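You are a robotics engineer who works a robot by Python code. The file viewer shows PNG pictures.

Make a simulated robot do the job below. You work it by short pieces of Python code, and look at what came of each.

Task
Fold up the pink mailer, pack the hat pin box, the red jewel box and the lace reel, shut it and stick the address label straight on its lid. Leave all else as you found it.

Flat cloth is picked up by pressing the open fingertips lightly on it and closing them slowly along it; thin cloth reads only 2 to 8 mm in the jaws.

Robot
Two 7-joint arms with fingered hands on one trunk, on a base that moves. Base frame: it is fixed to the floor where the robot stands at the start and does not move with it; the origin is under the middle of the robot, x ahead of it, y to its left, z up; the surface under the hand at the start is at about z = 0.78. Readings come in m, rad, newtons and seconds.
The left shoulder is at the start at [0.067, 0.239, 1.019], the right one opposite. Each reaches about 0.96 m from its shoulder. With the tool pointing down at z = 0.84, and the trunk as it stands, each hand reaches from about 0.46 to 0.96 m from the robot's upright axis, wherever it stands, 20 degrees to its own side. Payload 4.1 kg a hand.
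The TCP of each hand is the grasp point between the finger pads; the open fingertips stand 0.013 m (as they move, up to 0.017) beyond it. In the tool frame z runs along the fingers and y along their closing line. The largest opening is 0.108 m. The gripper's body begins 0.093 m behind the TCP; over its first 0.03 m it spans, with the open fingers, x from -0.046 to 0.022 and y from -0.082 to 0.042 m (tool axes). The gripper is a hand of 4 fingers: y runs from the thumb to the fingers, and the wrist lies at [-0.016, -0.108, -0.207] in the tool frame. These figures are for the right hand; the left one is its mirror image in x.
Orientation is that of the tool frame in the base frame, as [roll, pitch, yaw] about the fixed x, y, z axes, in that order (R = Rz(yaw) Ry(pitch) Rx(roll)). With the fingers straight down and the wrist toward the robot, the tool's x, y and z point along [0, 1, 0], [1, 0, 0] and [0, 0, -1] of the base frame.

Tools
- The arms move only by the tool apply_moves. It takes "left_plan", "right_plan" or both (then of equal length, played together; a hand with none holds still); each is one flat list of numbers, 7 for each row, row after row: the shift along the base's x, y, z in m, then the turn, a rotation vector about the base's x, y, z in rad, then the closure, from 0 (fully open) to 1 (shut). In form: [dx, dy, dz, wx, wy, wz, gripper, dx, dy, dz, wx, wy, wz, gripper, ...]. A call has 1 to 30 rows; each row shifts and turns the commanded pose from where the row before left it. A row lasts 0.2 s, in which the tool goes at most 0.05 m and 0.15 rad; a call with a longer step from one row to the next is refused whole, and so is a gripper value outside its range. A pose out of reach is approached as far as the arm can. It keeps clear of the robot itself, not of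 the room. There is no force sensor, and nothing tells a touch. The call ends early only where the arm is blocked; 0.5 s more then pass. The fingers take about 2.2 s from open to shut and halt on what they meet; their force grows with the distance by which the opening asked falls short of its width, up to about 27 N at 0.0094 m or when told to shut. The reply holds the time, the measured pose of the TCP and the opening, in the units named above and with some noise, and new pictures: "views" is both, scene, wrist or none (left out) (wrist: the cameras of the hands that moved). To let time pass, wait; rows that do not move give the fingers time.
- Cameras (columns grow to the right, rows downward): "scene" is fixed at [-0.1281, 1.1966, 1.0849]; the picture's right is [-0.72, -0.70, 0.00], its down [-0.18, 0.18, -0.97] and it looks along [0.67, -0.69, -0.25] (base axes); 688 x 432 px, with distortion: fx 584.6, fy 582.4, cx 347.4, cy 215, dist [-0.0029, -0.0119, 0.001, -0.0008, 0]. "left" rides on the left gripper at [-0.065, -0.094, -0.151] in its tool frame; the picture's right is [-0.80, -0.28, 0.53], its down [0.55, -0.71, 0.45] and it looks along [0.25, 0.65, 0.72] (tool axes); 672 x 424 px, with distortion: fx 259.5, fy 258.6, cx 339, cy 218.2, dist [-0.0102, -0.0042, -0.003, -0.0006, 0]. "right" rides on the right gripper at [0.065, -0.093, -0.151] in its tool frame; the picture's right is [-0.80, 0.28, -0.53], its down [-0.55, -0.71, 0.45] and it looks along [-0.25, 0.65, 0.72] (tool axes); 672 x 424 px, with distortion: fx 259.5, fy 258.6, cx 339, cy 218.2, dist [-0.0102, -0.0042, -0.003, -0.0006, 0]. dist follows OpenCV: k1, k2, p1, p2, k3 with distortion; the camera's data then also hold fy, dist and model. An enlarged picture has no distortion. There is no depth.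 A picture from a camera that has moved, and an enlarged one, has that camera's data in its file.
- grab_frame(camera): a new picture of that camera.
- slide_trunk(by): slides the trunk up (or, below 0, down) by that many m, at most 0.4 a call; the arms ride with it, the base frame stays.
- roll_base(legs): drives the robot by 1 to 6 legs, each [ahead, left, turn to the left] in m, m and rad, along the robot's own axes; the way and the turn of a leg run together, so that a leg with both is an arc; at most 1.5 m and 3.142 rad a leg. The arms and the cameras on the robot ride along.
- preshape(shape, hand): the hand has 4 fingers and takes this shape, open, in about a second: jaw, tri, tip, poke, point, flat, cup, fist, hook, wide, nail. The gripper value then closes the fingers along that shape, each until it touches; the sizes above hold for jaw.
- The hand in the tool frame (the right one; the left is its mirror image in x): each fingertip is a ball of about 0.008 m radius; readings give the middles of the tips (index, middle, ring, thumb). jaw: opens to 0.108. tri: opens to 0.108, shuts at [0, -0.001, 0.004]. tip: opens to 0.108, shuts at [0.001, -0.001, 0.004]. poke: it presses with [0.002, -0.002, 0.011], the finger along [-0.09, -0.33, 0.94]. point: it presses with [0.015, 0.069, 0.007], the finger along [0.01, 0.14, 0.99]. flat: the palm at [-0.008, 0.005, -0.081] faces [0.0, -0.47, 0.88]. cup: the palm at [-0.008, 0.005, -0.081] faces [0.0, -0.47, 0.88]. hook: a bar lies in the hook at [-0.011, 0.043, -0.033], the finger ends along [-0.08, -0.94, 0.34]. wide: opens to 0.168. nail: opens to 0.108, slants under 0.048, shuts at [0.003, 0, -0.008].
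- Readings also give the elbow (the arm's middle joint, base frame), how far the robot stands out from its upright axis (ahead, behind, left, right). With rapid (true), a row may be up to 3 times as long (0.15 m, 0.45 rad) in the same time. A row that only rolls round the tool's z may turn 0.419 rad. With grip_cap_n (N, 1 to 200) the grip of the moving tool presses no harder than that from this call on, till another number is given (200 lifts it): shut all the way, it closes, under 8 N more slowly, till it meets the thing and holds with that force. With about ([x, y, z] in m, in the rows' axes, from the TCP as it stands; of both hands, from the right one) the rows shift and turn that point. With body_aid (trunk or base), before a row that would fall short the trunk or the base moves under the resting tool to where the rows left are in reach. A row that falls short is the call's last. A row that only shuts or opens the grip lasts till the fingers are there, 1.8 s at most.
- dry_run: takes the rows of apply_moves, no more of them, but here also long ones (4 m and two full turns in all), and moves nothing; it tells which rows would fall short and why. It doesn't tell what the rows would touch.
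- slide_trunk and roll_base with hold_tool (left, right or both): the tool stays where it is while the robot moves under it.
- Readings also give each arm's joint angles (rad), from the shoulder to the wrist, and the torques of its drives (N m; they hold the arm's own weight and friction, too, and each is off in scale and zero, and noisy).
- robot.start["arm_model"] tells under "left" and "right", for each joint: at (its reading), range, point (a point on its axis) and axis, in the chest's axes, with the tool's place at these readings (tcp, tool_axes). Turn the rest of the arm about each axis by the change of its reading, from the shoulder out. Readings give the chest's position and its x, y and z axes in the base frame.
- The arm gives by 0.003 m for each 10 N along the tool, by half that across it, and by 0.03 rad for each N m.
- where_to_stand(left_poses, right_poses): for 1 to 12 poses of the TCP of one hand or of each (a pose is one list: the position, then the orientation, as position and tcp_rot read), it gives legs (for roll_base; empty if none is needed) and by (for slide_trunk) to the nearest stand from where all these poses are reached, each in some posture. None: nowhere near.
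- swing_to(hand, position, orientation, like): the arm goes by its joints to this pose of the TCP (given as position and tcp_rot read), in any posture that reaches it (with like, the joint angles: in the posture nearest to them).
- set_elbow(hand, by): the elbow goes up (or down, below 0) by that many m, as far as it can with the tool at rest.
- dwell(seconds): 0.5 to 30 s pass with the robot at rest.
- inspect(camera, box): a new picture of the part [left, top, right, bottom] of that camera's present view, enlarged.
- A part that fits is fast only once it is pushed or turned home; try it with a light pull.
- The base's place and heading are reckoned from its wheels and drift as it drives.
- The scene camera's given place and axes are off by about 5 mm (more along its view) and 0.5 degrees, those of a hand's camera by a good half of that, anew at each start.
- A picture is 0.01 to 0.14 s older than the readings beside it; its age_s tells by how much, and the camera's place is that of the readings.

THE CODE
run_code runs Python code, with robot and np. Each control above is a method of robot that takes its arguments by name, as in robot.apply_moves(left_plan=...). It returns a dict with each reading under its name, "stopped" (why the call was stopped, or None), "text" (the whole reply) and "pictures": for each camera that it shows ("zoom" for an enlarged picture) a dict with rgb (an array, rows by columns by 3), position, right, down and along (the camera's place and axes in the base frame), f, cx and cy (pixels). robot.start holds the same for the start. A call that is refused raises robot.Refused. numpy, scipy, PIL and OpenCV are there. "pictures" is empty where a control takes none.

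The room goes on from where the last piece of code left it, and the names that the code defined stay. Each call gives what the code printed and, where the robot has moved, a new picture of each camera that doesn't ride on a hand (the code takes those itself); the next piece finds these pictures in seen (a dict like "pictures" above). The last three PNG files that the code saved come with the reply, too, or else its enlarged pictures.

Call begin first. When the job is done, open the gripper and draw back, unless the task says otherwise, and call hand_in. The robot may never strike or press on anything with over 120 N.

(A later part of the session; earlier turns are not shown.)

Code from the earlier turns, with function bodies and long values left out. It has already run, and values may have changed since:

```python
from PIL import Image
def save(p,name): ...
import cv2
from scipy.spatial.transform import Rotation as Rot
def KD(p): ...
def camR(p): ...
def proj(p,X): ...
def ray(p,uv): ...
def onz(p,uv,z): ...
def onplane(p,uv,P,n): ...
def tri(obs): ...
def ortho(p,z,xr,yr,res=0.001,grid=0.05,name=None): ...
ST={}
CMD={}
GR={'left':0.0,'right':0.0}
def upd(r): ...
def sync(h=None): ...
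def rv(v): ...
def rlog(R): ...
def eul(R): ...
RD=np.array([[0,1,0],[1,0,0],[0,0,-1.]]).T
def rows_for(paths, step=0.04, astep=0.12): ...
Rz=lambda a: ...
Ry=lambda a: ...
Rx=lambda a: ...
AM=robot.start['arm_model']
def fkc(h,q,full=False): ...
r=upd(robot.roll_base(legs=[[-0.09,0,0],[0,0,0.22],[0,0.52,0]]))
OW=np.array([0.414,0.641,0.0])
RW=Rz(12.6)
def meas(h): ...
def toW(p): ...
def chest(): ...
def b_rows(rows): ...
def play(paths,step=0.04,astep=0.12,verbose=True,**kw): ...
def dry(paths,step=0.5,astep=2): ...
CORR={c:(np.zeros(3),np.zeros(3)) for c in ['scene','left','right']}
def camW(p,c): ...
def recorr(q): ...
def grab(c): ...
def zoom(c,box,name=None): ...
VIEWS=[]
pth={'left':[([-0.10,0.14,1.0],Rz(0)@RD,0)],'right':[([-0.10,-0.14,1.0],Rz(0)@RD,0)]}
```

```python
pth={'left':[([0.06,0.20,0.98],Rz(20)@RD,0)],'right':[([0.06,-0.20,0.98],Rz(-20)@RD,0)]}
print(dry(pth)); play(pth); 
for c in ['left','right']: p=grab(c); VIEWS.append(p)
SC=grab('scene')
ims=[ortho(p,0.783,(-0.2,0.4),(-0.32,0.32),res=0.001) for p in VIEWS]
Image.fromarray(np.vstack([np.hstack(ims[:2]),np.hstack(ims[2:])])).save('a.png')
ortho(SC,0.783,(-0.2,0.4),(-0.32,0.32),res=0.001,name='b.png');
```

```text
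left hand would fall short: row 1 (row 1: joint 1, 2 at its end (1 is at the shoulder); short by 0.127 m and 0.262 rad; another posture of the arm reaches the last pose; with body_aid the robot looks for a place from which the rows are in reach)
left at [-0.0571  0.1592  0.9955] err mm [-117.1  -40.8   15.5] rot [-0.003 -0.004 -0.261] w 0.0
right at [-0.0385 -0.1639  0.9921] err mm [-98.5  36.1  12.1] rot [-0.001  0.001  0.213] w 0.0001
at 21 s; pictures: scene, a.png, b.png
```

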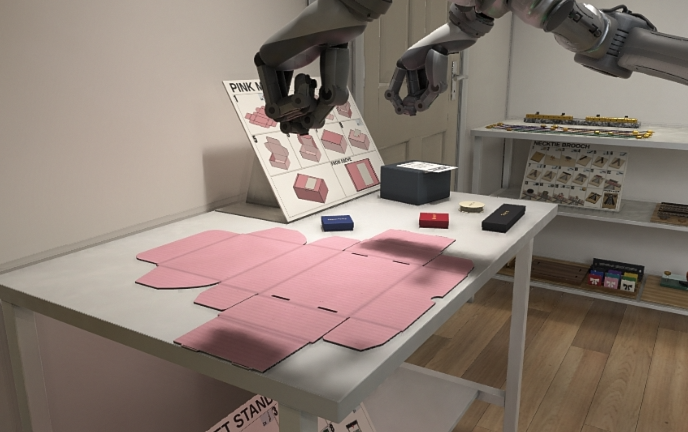

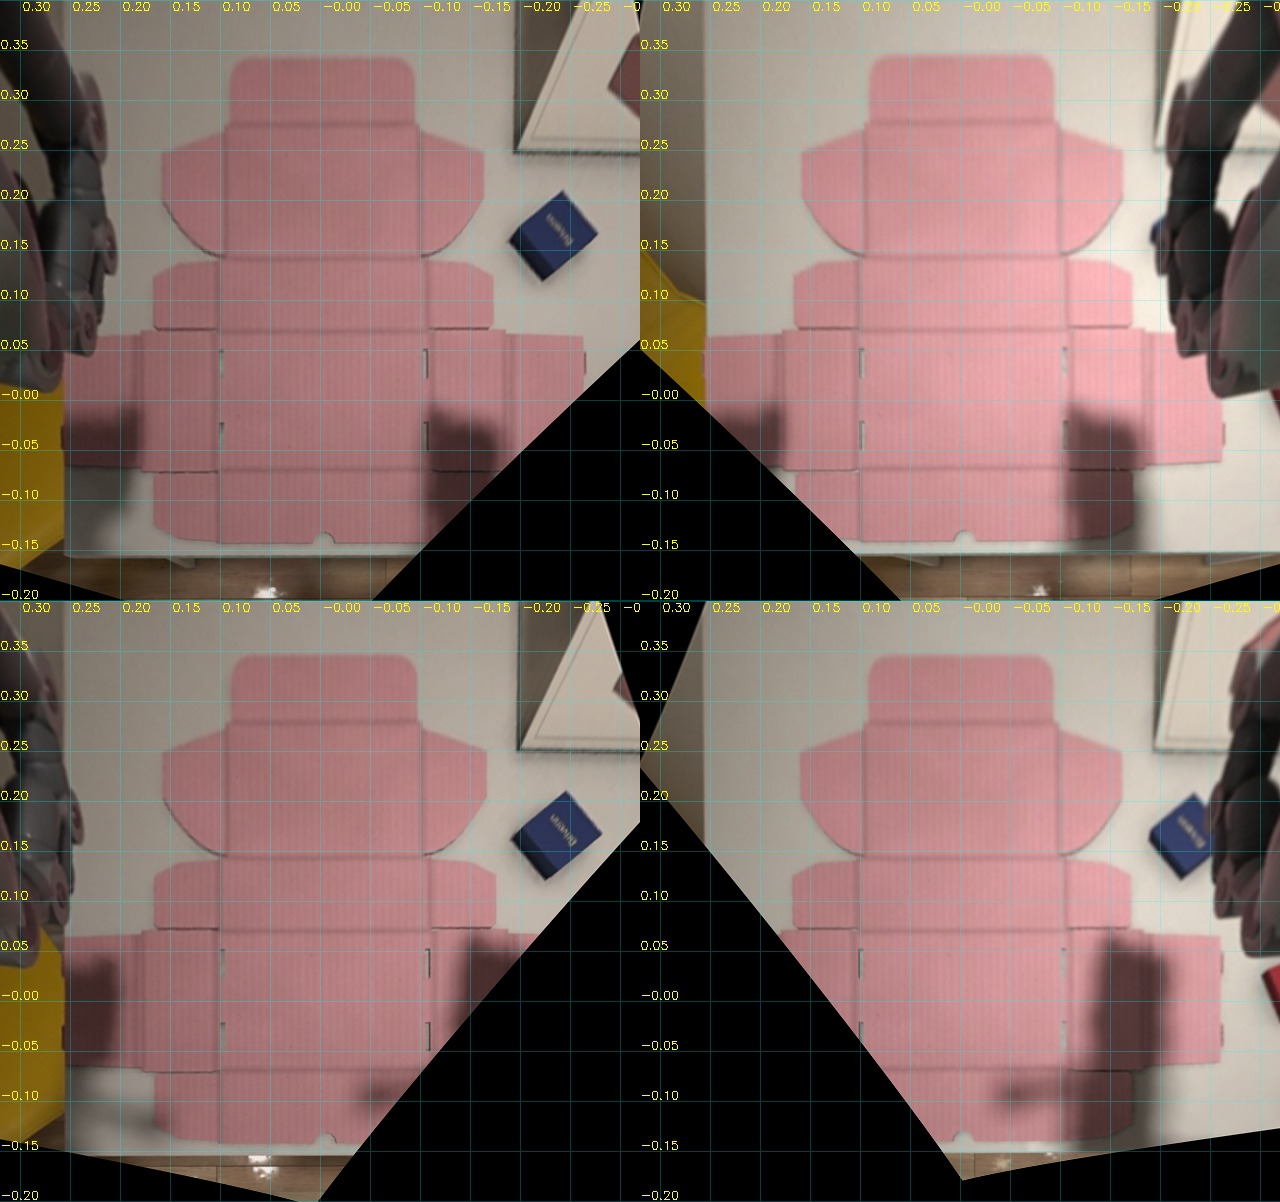

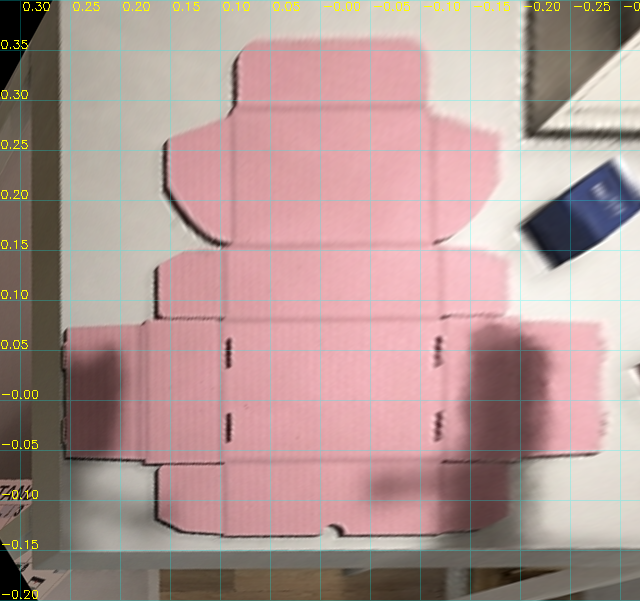

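```python
sync()
from scipy.optimize import least_squares
LO={h:np.array(AM[h]['range'])[:,0] for h in AM}; HI={h:np.array(AM[h]['range'])[:,1] for h in AM}
_A={h:np.array(AM[h]['axis'])/np.linalg.norm(AM[h]['axis'],axis=1,keepdims=True) for h in AM}
_P={h:np.array(AM[h]['point']) for h in AM}
def _rod(a,t):
    K=np.array([[0,-a[2],a[1]],[a[2],0,-a[0]],[-a[1],a[0],0]]); return np.eye(3)+np.sin(t)*K+(1-np.cos(t))*K@K
def fkc(h,q):
    m=AM[h]; R=np.eye(3); t=np.zeros(3); pts=[]; axs=[]
    for i in range(7):
        a=_A[h][i]; p=_P[h][i]; pts.append(R@p+t); axs.append(R@a)
        Ri=_rod(a,q[i]-m['at'][i]); t=R@(p-Ri@p)+t; R=R@Ri
    return R@np.array(m['tcp'])+t,R@np.array(m['tool_axes']).T,np.array(pts),np.array(axs)
def ik(h,p,R,q0,dz=0,du=0,dv=0,it=60,center=0.3):
    c,C=chest(); c=c+[du,dv,dz]; pc=C.T@(np.array(p)-c); Rc=C.T@R; q=np.array(q0,float); mid=(LO[h]+HI[h])/2; half=(HI[h]-LO[h])/2
    for k in range(it):
        P,T,pts,axs=fkc(h,q); e=np.r_[pc-P,0.3*rlog(Rc@T.T)]
        J=np.vstack([np.cross(axs,P-pts).T,0.3*axs.T]); Ji=J.T@np.linalg.inv(J@J.T+1e-4*np.eye(6))
        s=(q-mid)/half; g=-center*s**5*(k<it-8)
        dq=Ji@e+(np.eye(7)-Ji@J)@g; dq*=min(1,0.4/(np.abs(dq).max()+1e-9)); q=np.clip(q+dq,LO[h],HI[h])
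    P,T,pts,axs=fkc(h,q); err=np.linalg.norm(np.r_[pc-P,0.3*rlog(Rc@T.T)])
    return q,err,np.min(np.r_[q-LO[h],HI[h]-q]),c+C@pts[3]
QN=np.array([1.2,1.0,-0.7,1.9,1.4,-1.4,1.0])
for dz in [0,0.1,0.2]:
  for p,R in [([0,0.1,0.85],RD),([-0.1,0.1,0.85],RD),([0.25,0.1,0.85],RD),([0,0.15,0.85],Rz(-90)@RD),([0,0.0,0.85],Rz(-45)@RD),([0,0.15,0.85],Rz(45)@RD)]:
    q,e,m,el=ik('left',p,R,QN,dz); print(dz,p,np.round(q,2),round(e,3),round(m,2),el)
print(ST['left_joint angles'],ST['right_joint angles'])
```

```text
0 [0, 0.1, 0.85] [ 1.48  0.97 -1.43  2.15  0.92 -1.35  1.6 ] 0.0 0.37 [-0.2269  0.4369  1.0813]
0 [-0.1, 0.1, 0.85] [ 1.54  1.04 -1.52  2.46  0.89 -1.45  1.84] 0.0 0.05 [-0.2429  0.4538  1.1051]
0 [0.25, 0.1, 0.85] [ 1.45  0.46 -1.15  0.93  1.   -1.14  0.82] 0.0 0.86 [-0.1632  0.2685  1.0185]
0 [0, 0.15, 0.85] [ 1.16  0.97 -0.84  1.73  1.87 -1.29 -0.63] 0.0 0.71 [-0.2499  0.4683  1.0001]
0 [0, 0.0, 0.85] [ 1.34  0.81 -1.18  1.98  1.12 -1.1   0.73] 0.0 0.53 [-0.2033  0.4003  1.0214]
0 [0, 0.15, 0.85] [ 1.76  0.89 -1.73  2.07  1.23 -1.58  2.33] 0.0 0.43 [-0.2161  0.3869  1.1599]
0.1 [0, 0.1, 0.85] [ 1.2   0.87 -1.38  2.08  0.67 -1.37  1.58] 0.0 0.43 [-0.2285  0.4353  1.0797]
0.1 [-0.1, 0.1, 0.85] [ 1.21  0.94 -1.48  2.39  0.59 -1.52  1.8 ] 0.0 0.12 [-0.2408  0.4546  1.0877]
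0.1 [0.25, 0.1, 0.85] [ 1.31  0.38 -1.13  0.86  0.87 -1.03  0.83] 0.0 0.78 [-0.1708  0.2566  1.0562]
0.1 [0, 0.15, 0.85] [ 1.01  0.9  -0.87  1.71  1.74 -1.21 -0.71] 0.0 0.8 [-0.2591  0.4639  1.0417]
0.1 [0, 0.0, 0.85] [ 1.13  0.72 -1.18  1.93  0.91 -1.06  0.7 ] 0.0 0.58 [-0.2158  0.395   1.0348]
0.1 [0, 0.15, 0.85] [ 1.48  0.82 -1.66  2.03  0.99 -1.63  2.36] 0.0 0.37 [-0.1997  0.3933  1.1577]
0.2 [0, 0.1, 0.85] [ 0.92  0.74 -1.28  1.94  0.43 -1.35  1.46] 0.0 0.58 [-0.2585  0.4215  1.0705]
0.2 [-0.1, 0.1, 0.85] [ 0.83  0.8  -1.34  2.23  0.31 -1.52  1.6 ] 0.0 0.29 [-0.2872  0.4468  1.0545]
0.2 [0.25, 0.1, 0.85] [ 1.23  0.24 -1.18  0.6   0.86 -0.83  0.78] 0.0 0.56 [-0.1819  0.2138  1.1124]
0.2 [0, 0.15, 0.85] [ 0.88  0.81 -0.9   1.61  1.63 -1.14 -0.82] 0.0 0.87 [-0.27    0.4473  1.0841]
0.2 [0, 0.0, 0.85] [ 0.93  0.61 -1.17  1.81  0.73 -1.    0.61] 0.0 0.71 [-0.2434  0.3798  1.0541]
0.2 [0, 0.15, 0.85] [ 1.15  0.72 -1.51  1.89  0.71 -1.69  2.27] 0.0 0.32 [-0.2152  0.393   1.1336]
[-1.143, 2.553, 1.517, 2.166, 1.365, -1.276, 1.538] [1.494, 1.091, -1.012, 2.246, 1.223, -1.717, 1.557]
at 21 s; pictures: none, as the robot has not moved
```

```python
def swing(h,p,R,like=None):
    if like is None: like=ik(h,p,R,QN)[0]
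    r=upd(robot.swing_to(hand=h,position=list(map(float,RW@np.array(p)+OW)),orientation=eul(RW@R),like=list(map(float,like))))
    sync(h); print(h,'swung',CMD[h][0],ST[h+'_joint angles'],r['stopped']); return r
upd(robot.slide_trunk(by=0.12)); sync(); print(CMD['left'][0],CMD['right'][0])
play({'right':[([-0.04,-0.27,1.1],RD,0)]})
swing('left',[-0.04,0.22,1.1],RD)
```

```text
[-0.0559  0.1596  1.1149] [-0.0366 -0.164   1.1102]
right at [-0.0409 -0.2702  1.0997] err mm [-0.9 -0.2 -0.3] rot [-0.002 -0.001  0.   ] w 0.0001
left swung [-0.0394  0.2204  1.0994] [1.583, 1.351, -1.237, 2.281, 1.265, -1.361, 1.344] None
at 30 s; pictures: scene
```

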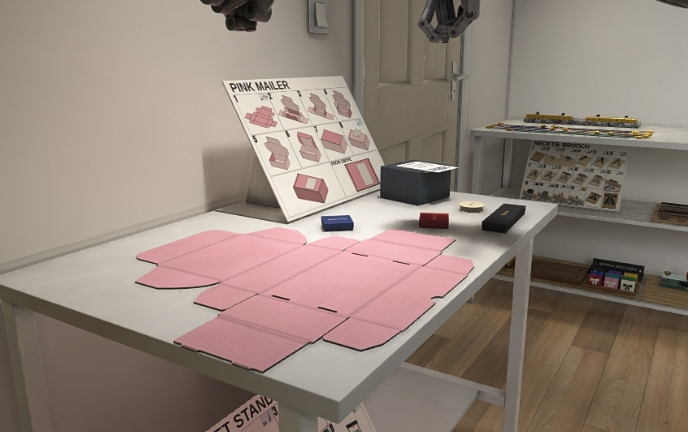

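```python
class Halt(Exception): pass
def play(paths,step=0.04,astep=0.12,verbose=True,check=True,**kw):
    rows=rows_for(paths,step,astep); hs=list(rows); N=len(rows[hs[0]])
    for a in range(0,N,30):
        args={h+'_plan':b_rows(rows[h][a:a+30]) for h in hs}
        if check:
            t=robot.dry_run(**args,**({'about':kw['about']} if 'about' in kw else {}))['text']
            if 'every row is in reach' not in t: raise Halt('dry run: '+t[:500])
        r=upd(robot.apply_moves(**args,**kw)); globals()['LAST']=r
        for h in hs:
            p,R=CMD[h]
            for row in rows[h][a:a+30]: p=p+np.array(row[:3]); R=rv(row[3:6])@R; GR[h]=row[6]
            CMD[h]=(p,R)
        bad=[h for h in hs if np.linalg.norm(meas(h)[0]-CMD[h][0])>0.02]
        if r['stopped'] or bad:
            print(r['text'])
            for h in hs: print(h,'wanted',CMD[h][0]); sync(h); print(h,'is',CMD[h][0])
            raise Halt('stopped: %s %s'%(r['stopped'],bad))
    if verbose:
        for h in hs:
            p,R=meas(h); print(h,'at',p,'err mm',np.round((p-CMD[h][0])*1e3,1),'rot',np.round(rlog(R@CMD[h][1].T),3),'w',ST[h+'_grip_width'])
    return True
def mv(h,p=None,R=None,g=None,**kw): return play({h:[(p,R,g)]},**kw)
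mv('right',[0.08,-0.45,1.05],Rz(-20)@RD)
p=grab('right'); RV1=p; save(p,'a.png')
```

```text
right at [ 0.078  -0.4487  1.052 ] err mm [-2.   1.3  2. ] rot [-0.004  0.001  0.002] w 0.0001
at 32 s; pictures: scene, a.png
```

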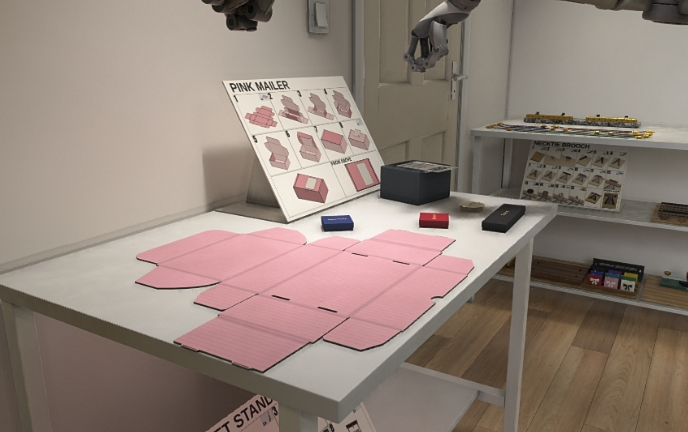

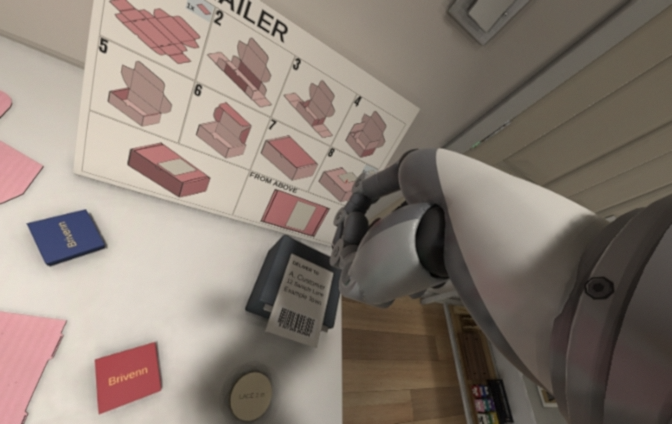

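```python
zoom('right',[85,0,285,165],'a.png'); zoom('right',[235,50,405,245],'b.png'); zoom('right',[200,225,370,424],'c.png');
```

```text
at 32 s; pictures: a.png, b.png, c.png
```

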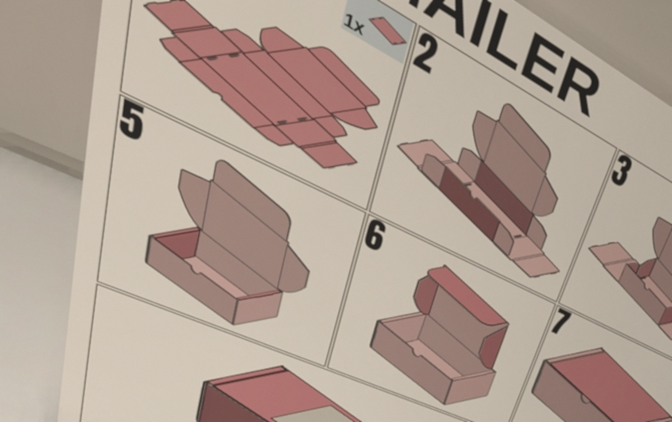

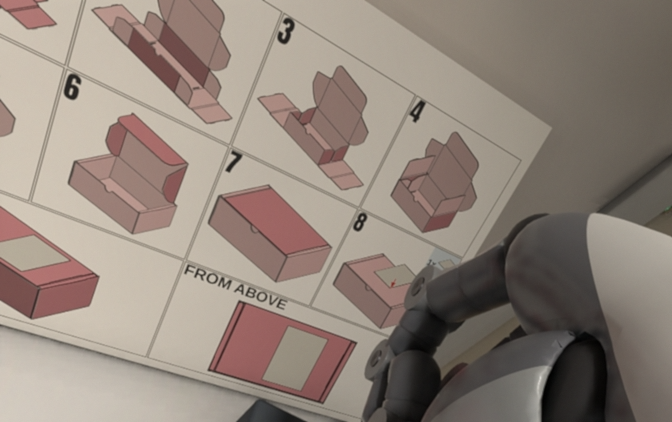

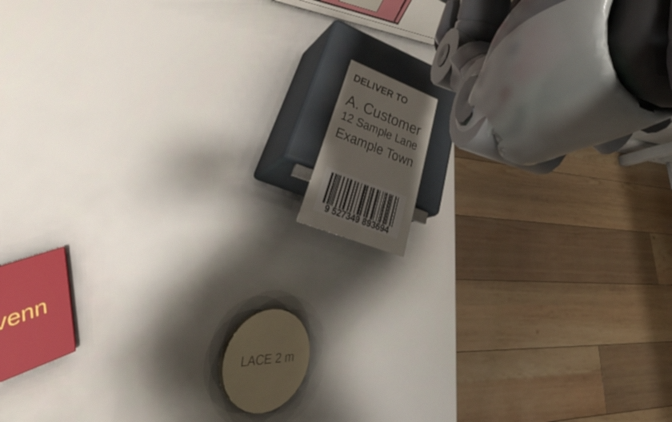

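```python
def zoom_at(c,pts,name=None,pad=15,p=None):
    p=p or grab(c); uv=proj(p,pts); H,W_=p['rgb'].shape[:2]
    l,t=np.clip(uv.min(0)-pad,0,[W_-20,H-20]); r_,b=np.clip(uv.max(0)+pad,[l+20,t+20],[W_,H])
    return zoom(c,[l,t,r_,b],name)
CARD=zoom('right',[240,165,345,245])
CAL=[]
def tiles(c):
    return [zoom(c,b) for b in ([[300,0,672,235],[300,190,672,424]] if c=='left' else [[0,0,372,235],[0,190,372,424]])]
for pl,a in [([-0.04,0.16,1.0],0),([0.08,0.2,0.98],25),([0.0,0.12,0.92],-10)]:
    play({'left':[(pl,Rz(a)@RD,0)],'right':[(np.array(pl)*[1,-1,1],Rz(-a)@RD,0)]})
    upd(robot.dwell(seconds=0.5))
    for c in ['left','right']: CAL+=tiles(c)
ims=[ortho(p,0.783,(-0.16,0.36),(-0.28,0.28),res=0.0005,grid=0) for p in CAL]
Image.fromarray(np.maximum(ims[4],ims[5])).save('a.png'); Image.fromarray(np.maximum(ims[6],ims[7])).save('b.png')
```

```text
left at [-0.0398  0.1601  0.9995] err mm [ 0.2  0.1 -0.5] rot [-0.002 -0.001  0.002] w 0.0
right at [-0.041  -0.159   1.0024] err mm [-1.   1.   2.4] rot [-0.002 -0.007 -0.004] w 0.0001
left at [0.0809 0.1987 0.9814] err mm [ 0.9 -1.3  1.4] rot [ 0.006  0.001 -0.002] w 0.0
right at [ 0.078  -0.1978  0.9815] err mm [-2.   2.2  1.5] rot [-0.001 -0.002 -0.003] w 0.0001
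left at [-0.0004  0.121   0.921 ] err mm [-0.4  1.   1. ] rot [0.    0.007 0.002] w 0.0
right at [-0.0013 -0.1189  0.9234] err mm [-1.3  1.1  3.4] rot [ 0.001 -0.005 -0.006] w 0.0001
at 41 s; pictures: scene, a.png, b.png
```

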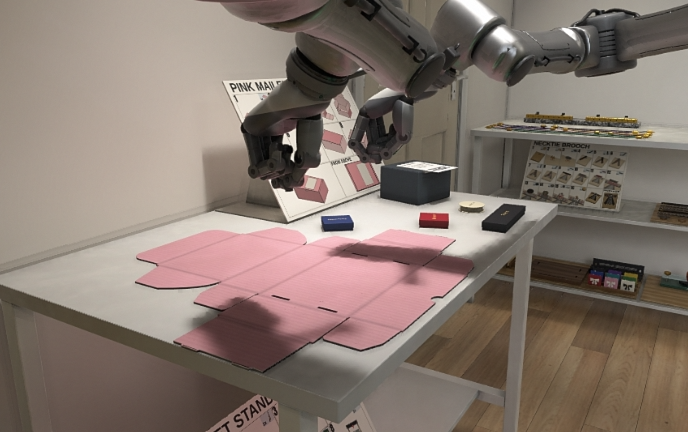

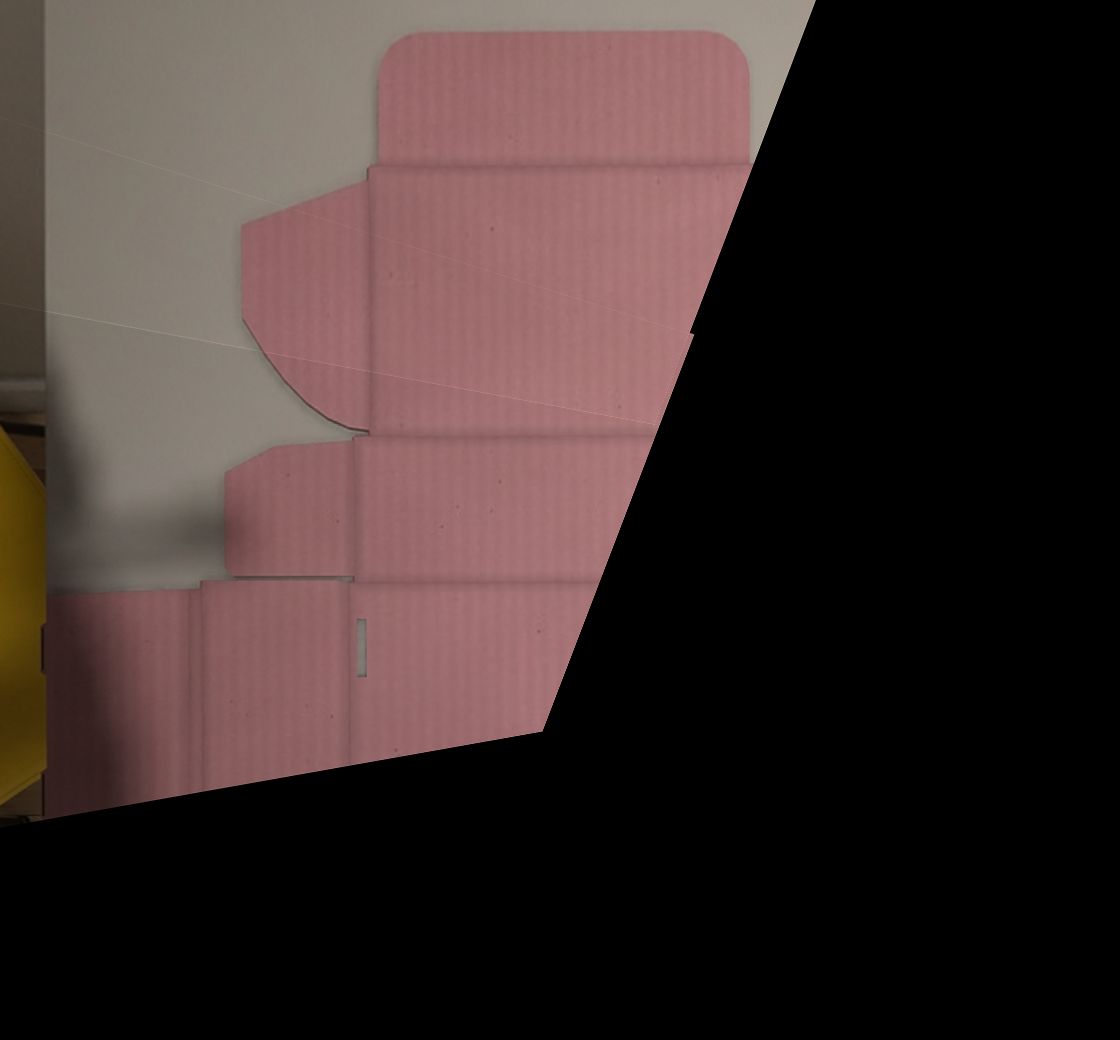

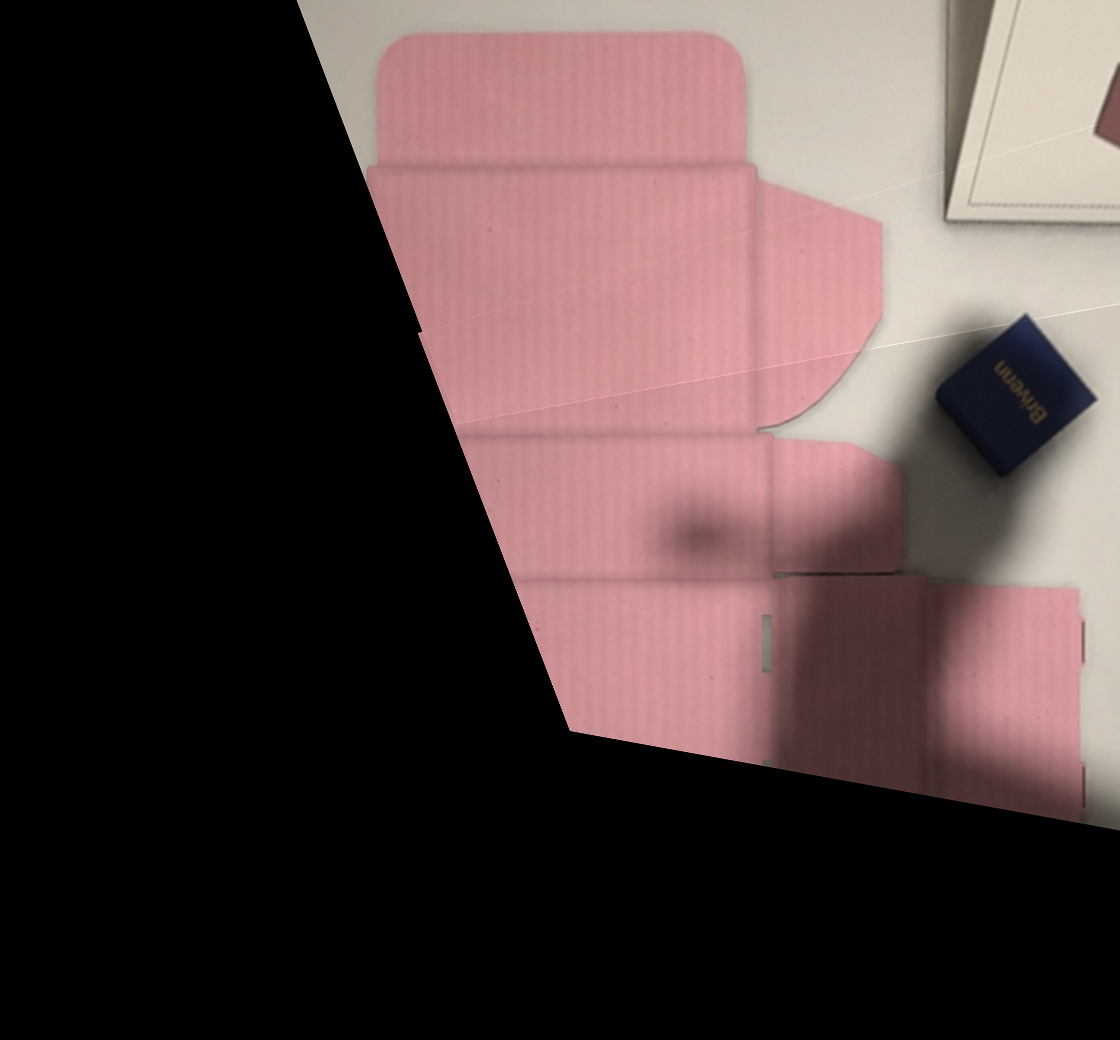

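```python
# blank model: flat coordinates (u,v), top face
D=0.0703; HB=0.1070
def mir(P): return [(u,-v) for u,v in P]
ear=[(0.0728,0.105),(0.0728,0.166),(0.076,0.1695),(0.1245,0.1695),(0.1375,0.144),(0.1402,0.105)]
flap=[(0.145,0.097),(0.1465,0.106),(0.152,0.118),(0.163,0.132),(0.180,0.147),(0.2005,0.1605),(0.248,0.1605),(0.270,0.097)]
PAN={'base':(None,None,[(-D,-HB),(-D,HB),(D,HB),(D,-HB)]),
 'F':('base',((-D,0),(0,1)),[(-D,-0.105),(-D,0.105),(-0.1428,0.105),(-0.1428,-0.105)]),
 'B':('base',((D,0),(0,-1)),[(D,-0.105),(D,0.105),(0.1428,0.105),(0.1428,-0.105)]),
 'lid':('B',((0.1428,0),(0,-1)),[(0.1428,-0.097),(0.1428,0.097),(0.2778,0.097),(0.2778,-0.097)]),
 'tuck':('lid',((0.2778,0),(0,-1)),[(0.2778,0.0923),(0.326,0.0923),(0.339,0.087),(0.3443,0.074),(0.3443,-0.074),(0.339,-0.087),(0.326,-0.0923),(0.2778,-0.0923)])}
for s,n in [(1,'L'),(-1,'R')]:
    f=lambda P:[(u,s*v) for u,v in P]
    PAN['eB'+n]=('B',((0,s*0.105),(s,0)),f(ear)); PAN['eF'+n]=('F',((0,s*0.105),(s,0)),f([(-u,v) for u,v in ear]))
    PAN['fl'+n]=('lid',((0,s*0.097),(s,0)),f(flap))
    PAN['S'+n]=('base',((0,s*HB),(s,0)),f([(-0.0705,HB),(-0.0705,0.181),(0.0705,0.181),(0.0705,HB)]))
    PAN['sp'+n]=('S'+n,((0,s*0.181),(s,0)),f([(-0.0665,0.181),(-0.0665,0.187),(0.0665,0.187),(0.0665,0.181)]))
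    PAN['I'+n]=('sp'+n,((0,s*0.187),(s,0)),f([(-0.0665,0.187),(-0.064,0.258),(0.064,0.258),(0.0665,0.187)]))
ZT=0.783
BOX={'u':0.0,'v':-0.0015,'yaw':0.0}; ANG={k:0.0 for k in PAN}
def ptf(name,ang=None,box=None):
    ang=ang or ANG; box=box or BOX
    if name=='base': return Rz(box['yaw']),np.array([box['u'],box['v'],box.get('z',ZT)])
    par,(o,a),_=PAN[name]; R,t=ptf(par,ang,box); o=np.array([o[0],o[1],-0.0015]); Rl=_rod(np.array([a[0],a[1],0.]),np.radians(ang[name]))
    return R@Rl,t+R@(o-Rl@o)
def ppt(name,P,ang=None,box=None):
    R,t=ptf(name,ang,box); P=np.atleast_2d(np.array(P,float))
    if P.shape[1]==2: P=np.c_[P,np.zeros(len(P))]
    return P@R.T+t
def overlay(p,name=None,ang=None,box=None,only=None,scale=1):
    im=cv2.resize(p['rgb'],None,fx=scale,fy=scale,interpolation=cv2.INTER_CUBIC) if scale!=1 else p['rgb'].copy()
    for k in (only or PAN):
        P=ppt(k,PAN[k][2],ang,box); P=np.vstack([P,P[:1]]); Q=np.vstack([np.linspace(P[i],P[i+1],5) for i in range(len(P)-1)])
        uv=(proj(p,Q)+0.5)*scale-0.5
        if np.abs(uv).max()<5000: cv2.polylines(im,[(uv*16).astype(np.int32)],False,(0,255,0),1,cv2.LINE_AA,4)
    if name: Image.fromarray(im).save(name)
    return im
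# outline sample points
segs=[]
for s in (1,-1):
    segs+=[((0.285,s*0.0923),(0.322,s*0.0923),(0,s)),((0.205,s*0.1605),(0.244,s*0.1605),(0,s)),((0.08,s*0.1695),(0.12,s*0.1695),(0,s)),((-0.08,s*0.1695),(-0.12,s*0.1695),(0,s)),
           ((0.066,s*0.192),(0.0643,s*0.25),(1,0)),((-0.066,s*0.192),(-0.0643,s*0.25),(-1,0)),((-0.015,s*0.258),(0.015,s*0.258),(0,s)),((-0.1428,s*0.02),(-0.1428,s*0.1),(-1,0)),((0.3443,0),(0.3443,s*0.07),(1,0))]
SP=[];SN=[];SI=[]
for i,(a,b,n) in enumerate(segs):
    for t in np.linspace(0,1,6): SP.append(np.array(a)*(1-t)+np.array(b)*t); SN.append(n); SI.append(i)
SP=np.array(SP);SN=np.array(SN,float);SI=np.array(SI)
from scipy.ndimage import map_coordinates,gaussian_filter1d
def findedges(p,rng=0.006):
    im=p['rgb'].astype(float); pk=(im[...,0]-im[...,1]); out=[]; ts=np.linspace(-rng,rng,81); H,W_=pk.shape
    for i in range(len(SP)):
        uv=proj(p,ppt('base',SP[i]+ts[:,None]*SN[i]))
        if uv.min()<2 or uv[:,0].max()>W_-3 or uv[:,1].max()>H-3: continue
        s=gaussian_filter1d(map_coordinates(pk,[uv[:,1],uv[:,0]],order=1),2); hi=s[:8].mean(); lo=s[-8:].mean()
        if hi<30 or lo>hi*0.45: continue
        k=np.argmax(s<(hi+lo)/2); out.append((i,uv[k]))
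    return out
SCZ=[zoom('scene',b) for b in ([120,210,330,390],[280,210,490,370])]
def calib(pics,free,rng):
    obs=[(p,findedges(p,rng)) for p in pics]; obs=[(p,o) for p,o in obs if len(o)>2]
    def res(x):
        global ZT
        for j,c in enumerate(free): CORR[c]=(x[6*j:6*j+3],x[6*j+3:6*j+6])
        if len(free)>1: BOX.update(u=x[-4],v=x[-3],yaw=x[-2]*57.3); ZT=0.783+x[-1]
        r=[]
        for p,o in obs:
            recorr(p); I=[i for i,_ in o]; X=onz(p,[u for _,u in o],ZT); n=np.c_[SN[I],np.zeros(len(I))]@Rz(BOX['yaw']).T
            r+=list(((X-ppt('base',SP[I]))*n).sum(1)*1e3)
        pr=np.tile([1/0.003]*3+[1/0.005]*3,len(free))*(3 if len(free)>1 else 0.3)
        return np.r_[r,x[:6*len(free)]*pr]
    x0=np.r_[np.concatenate([np.r_[CORR[c]] for c in free]),[BOX['u'],BOX['v'],0,ZT-0.783] if len(free)>1 else []]
    s=least_squares(res,x0,loss='soft_l1',x_scale=0.001); r=res(s.x); print(len(r),'rms',np.sqrt(np.mean(r**2)),'med',np.median(np.abs(r)),s.x)
calib(CAL,['left','right'],0.006); calib(CAL,['left','right'],0.004); print(BOX,ZT)
calib(SCZ,['scene'],0.022); calib(SCZ,['scene'],0.01);  calib(SCZ,['scene'],0.007)
overlay(recorr(SC),'a.png',scale=2); overlay(CAL[1],'b.png');
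```

```text
378 rms 0.8040338916495288 med 0.43297364410673644 [ 0.0024  0.0033  0.0009 -0.0026  0.0032  0.007   0.0009 -0.0021 -0.0027  0.0049 -0.0026  0.0054 -0.0008 -0.0037  0.0093  0.0007]
380 rms 0.7654548191876788 med 0.4038088471068954 [ 0.0022  0.0031  0.001  -0.0021  0.0026  0.0068  0.001  -0.0019 -0.0026  0.0046 -0.0025  0.0051 -0.0008 -0.0037  0.0091  0.0007]
{'u': np.float64(-0.0008329420837998673), 'v': np.float64(-0.003691654443132589), 'yaw': np.float64(0.5197770729638087)} 0.783747265201245
106 rms 1.61077648239656 med 0.26074110800379 [ 0.0127  0.0012  0.0045  0.004   0.0094 -0.0017]
112 rms 0.31812826060633215 med 0.16950201016294283 [ 0.0134  0.001   0.0041  0.0041  0.0102 -0.0016]
114 rms 0.33257959832088185 med 0.17449512714333487 [ 0.013   0.0008  0.004   0.0043  0.0098 -0.0015]
at 41 s; pictures: a.png, b.png
```

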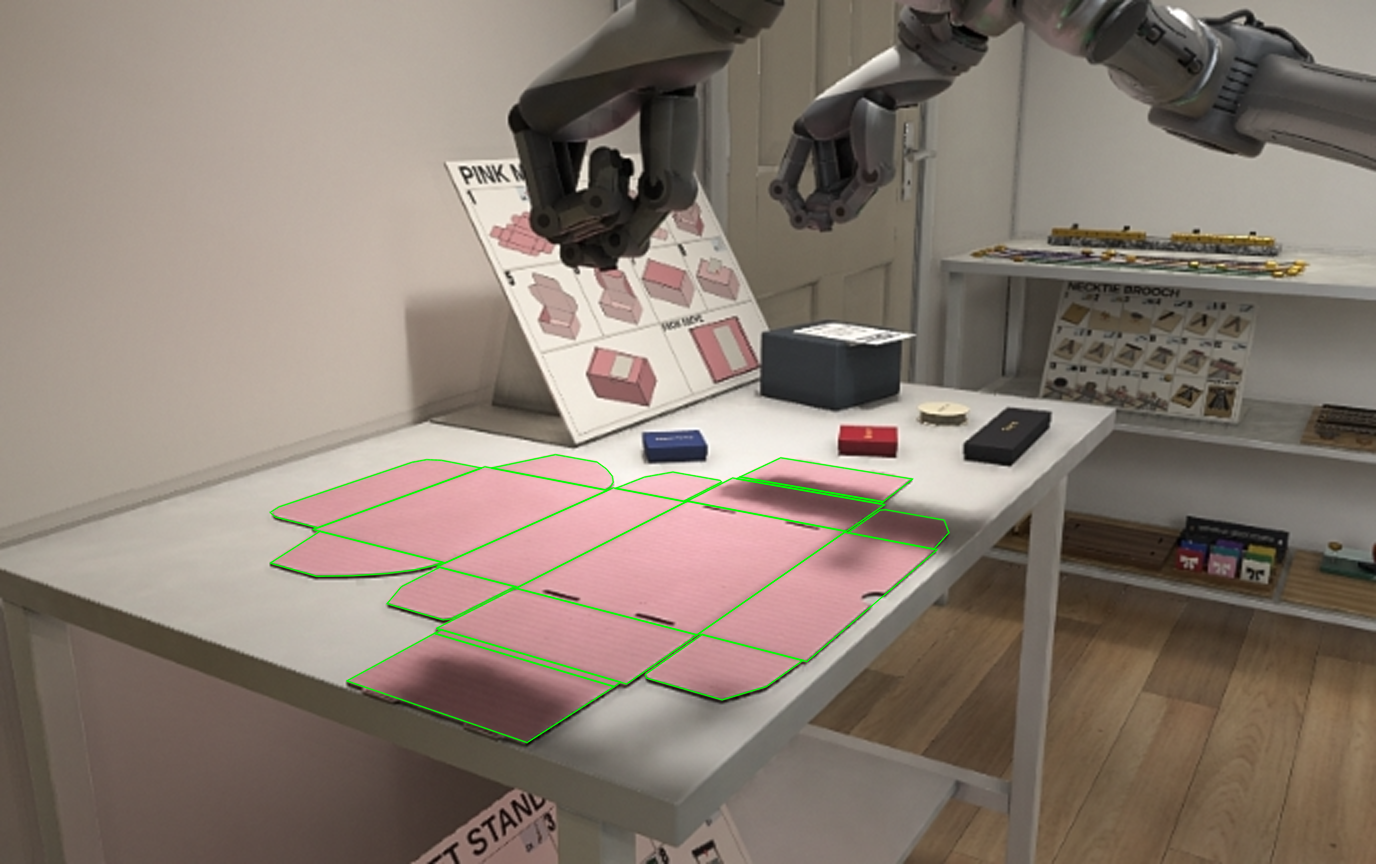

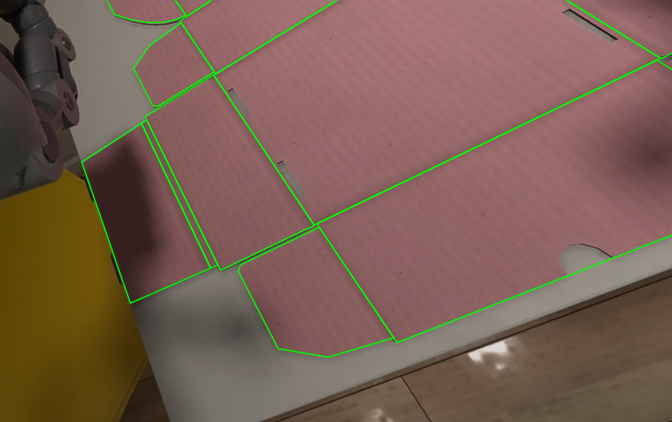

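```python
def tips(h):
    p,R=meas(h); return p+np.array(ST[h+'_fingertips'])@R.T
def shape(h,s):
    upd(robot.preshape(shape=s,hand=h)); GR[h]=0.0
def marks(p,X,r=0.008,col=(0,255,255),im=None):
    im=p['rgb'].copy() if im is None else im
    for x in np.atleast_2d(X):
        uv=proj(p,x)[0]; d=(x-p['position'])@p['along']
        if abs(uv).max()<3000: cv2.circle(im,tuple((uv*16).astype(int).tolist()),int(16*p['f']*r/d),col,1,cv2.LINE_AA,4)
    return im
play({'left':[([0.0,0.15,0.88],Rz(-20)@RD,0)],'right':[([-0.03,-0.25,1.0],RD,0)]})
ims=[]; SH={}
def shot(tag):
    p0=meas('left')[0]; z=zoom_at('scene',[p0+[0.08,0,0.13],p0+[-0.1,0,-0.02]],pad=5,p=SC); im=marks(z,tips('left')); cv2.putText(im,tag,(5,25),0,0.8,(255,255,0),2); ims.append(im)
    SH[tag]=np.array(ST['left_fingertips']); print(tag,ST['left_grip_width'],ST['left_fingertips'])
for s,gs in [('nail',[0,0.65,1]),('poke',[0]),('point',[0]),('flat',[0])]:
    shape('left',s)
    for g in gs:
        if g: mv('left',g=g,verbose=False)
        shot(s+str(g))
Image.fromarray(np.vstack([np.hstack(ims[0:2]),np.hstack(ims[2:4]),np.hstack(ims[4:6])])).save('a.png')
```

```text
left at [0.0004 0.1488 0.8814] err mm [ 0.4 -1.2  1.4] rot [-0.001 -0.    -0.004] w 0.0
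right at [-0.0322 -0.2509  1.0023] err mm [-2.2 -0.9  2.3] rot [ 0.001 -0.006 -0.005] w 0.0001
nail0 0.1029 [[-0.0008, 0.0587, 0.0033], [0.0099, -0.0041, -0.0526], [0.0267, -0.0078, -0.0601], [0.0073, -0.0559, 0.0041]]
nail0.65 0.0368 [[-0.0007, 0.0254, -0.0071], [0.0091, -0.0042, -0.0504], [0.0274, -0.0073, -0.0604], [0.0006, -0.0274, -0.0082]]
nail1 0.0 [[-0.0029, 0.0038, -0.0081], [0.0085, -0.0036, -0.051], [0.0271, -0.0072, -0.0603], [-0.0026, -0.0064, -0.0086]]
poke0 0.0 [[-0.0021, 0.0044, 0.0049], [0.0108, -0.0028, -0.0456], [0.0266, -0.0065, -0.0571], [-0.0064, -0.0016, -0.0426]]
point0 0.0 [[-0.0141, 0.0652, 0.0021], [0.0111, -0.009, -0.0549], [0.0269, -0.0094, -0.0647], [-0.0115, 0.0347, -0.0284]]
flat0 0.0 [[-0.013, 0.1024, -0.0245], [0.011, 0.1107, -0.0172], [0.0346, 0.0961, -0.0169], [-0.014, 0.0518, -0.0276]]
at 52 s; pictures: scene, a.png
```

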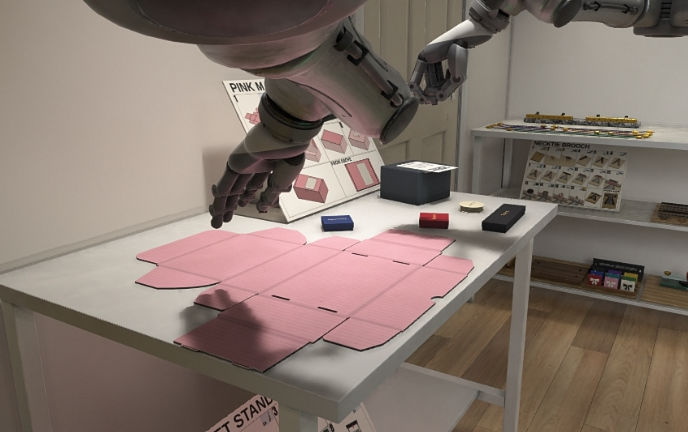

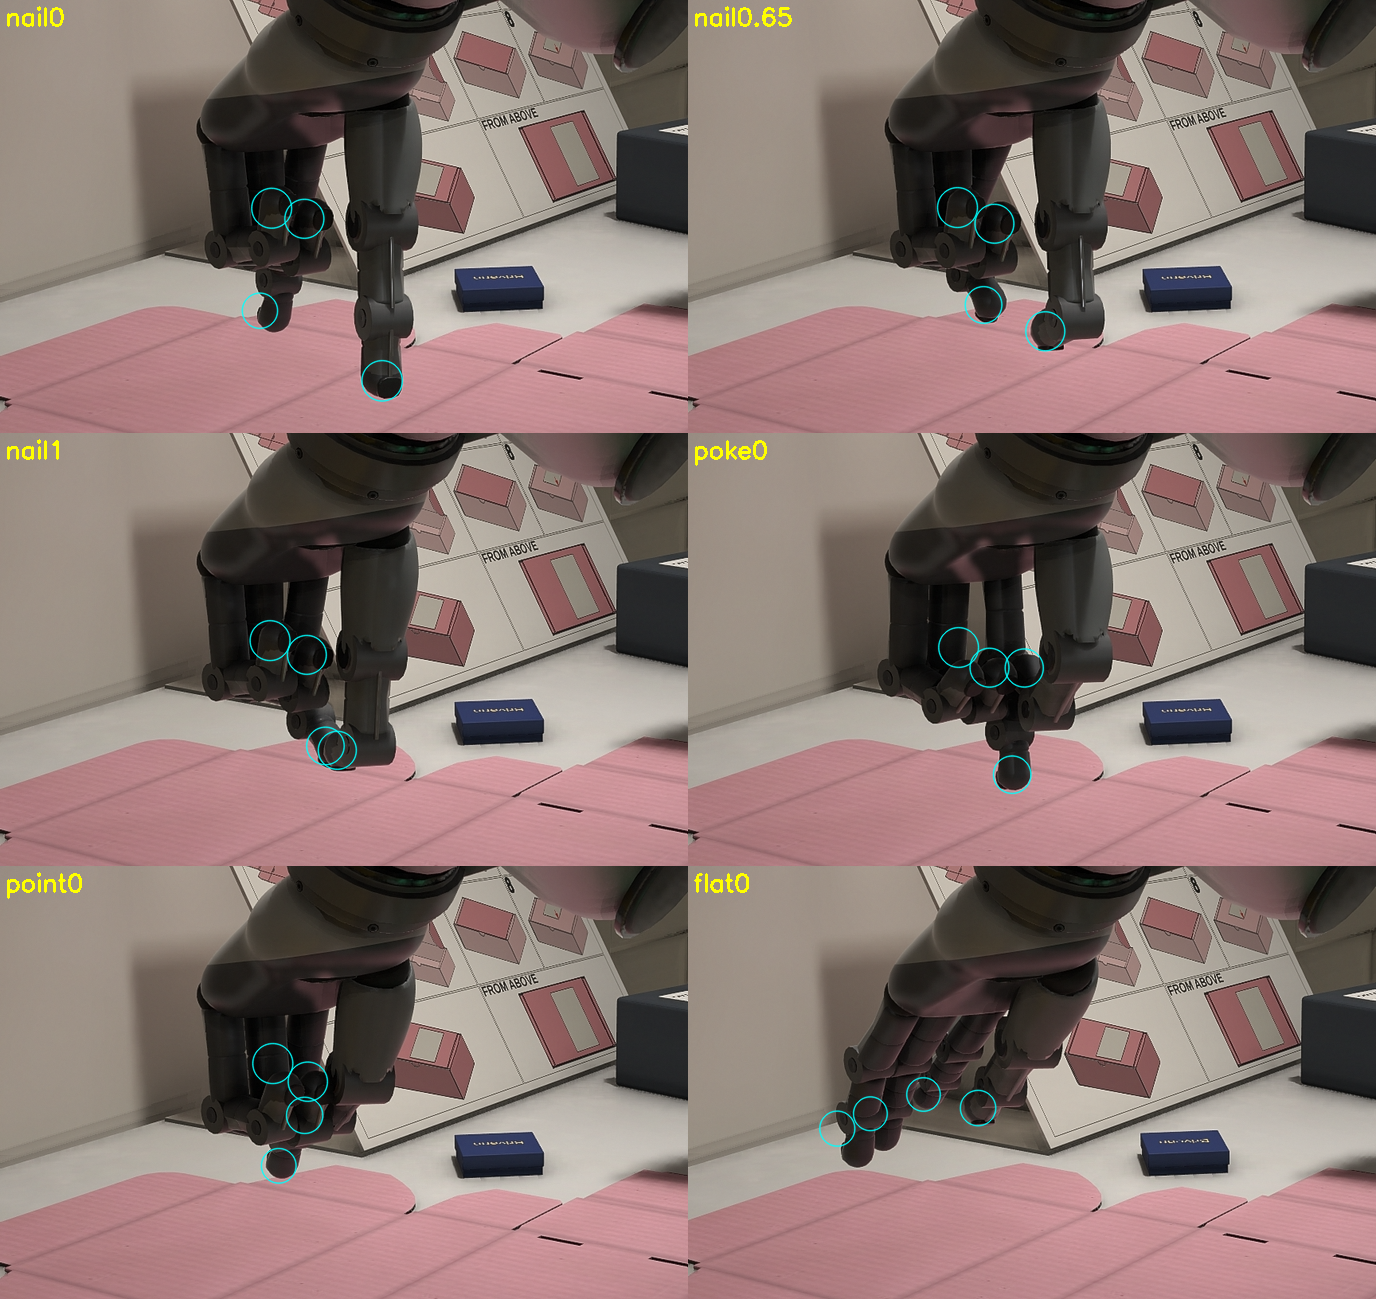

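```python
def wait(s=0.5): upd(robot.dwell(seconds=s))
mv('left',[0.0,0.15,0.90],Rz(28)@RD)
ims=[]
def shot(tag):
    wait(); p0=meas('left')[0]; z=zoom_at('scene',[p0+[0.09,0.04,0.15],p0+[-0.1,-0.04,-0.02]],pad=5,p=SC); im=marks(z,tips('left')); cv2.putText(im,tag,(5,25),0,0.8,(255,255,0),2); ims.append(im)
    SH[tag]=np.array(ST['left_fingertips']); print(tag,ST['left_grip_width'],ST['left_fingertips'])
for s,gs in [('flat',[0]),('wide',[0]),('jaw',[0,1]),('point',[0]),('poke',[0]),('nail',[0.65,1])]:
    shape('left',s)
    for g in gs:
        if g: mv('left',g=g,verbose=False)
        shot(s+str(g))
Image.fromarray(np.vstack([np.hstack(ims[0:2]),np.hstack(ims[2:4])])).save('a.png')
Image.fromarray(np.vstack([np.hstack(ims[4:6]),np.hstack(ims[6:8])])).save('b.png')
```

```text
left at [-0.0006  0.1496  0.9002] err mm [-0.6 -0.4  0.2] rot [-0.003  0.001  0.001] w 0.1034
flat0 0.1034 [[-0.0128, 0.1042, -0.0273], [0.0119, 0.1138, -0.0209], [0.036, 0.1054, -0.0257], [-0.0139, 0.0536, -0.0304]]
wide0 0.1678 [[-0.0081, 0.0917, -0.02], [0.01, 0.0918, -0.019], [0.0263, 0.0919, -0.0229], [0.0099, -0.089, -0.0162]]
jaw0 0.1043 [[-0.0081, 0.0625, 0.0034], [0.0103, 0.0612, 0.004], [0.0273, 0.0622, -0.0003], [0.0072, -0.0612, 0.0016]]
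jaw1 0.0 [[-0.0097, 0.0048, 0.0042], [0.0111, -0.0028, 0.0005], [0.0279, 0.0041, 0.0006], [-0.0026, -0.0004, 0.0003]]
point0 0.0 [[-0.0154, 0.0682, -0.0003], [0.0102, -0.0071, -0.0608], [0.0272, -0.0115, -0.0682], [-0.0112, 0.0345, -0.0294]]
poke0 0.0 [[-0.0034, -0.0006, 0.0033], [0.0097, -0.0039, -0.0512], [0.0264, -0.0078, -0.0602], [-0.0056, -0.0033, -0.0429]]
nail0.65 0.0385 [[-0.0003, 0.0247, -0.0077], [0.0102, -0.0027, -0.0514], [0.026, -0.0074, -0.06], [0.0005, -0.0261, -0.0096]]
nail1 0.0002 [[-0.0036, 0.0039, -0.0075], [0.0098, -0.0043, -0.0584], [0.0273, -0.0072, -0.0674], [-0.0032, -0.0048, -0.009]]
at 74 s; pictures: scene, a.png, b.png
```

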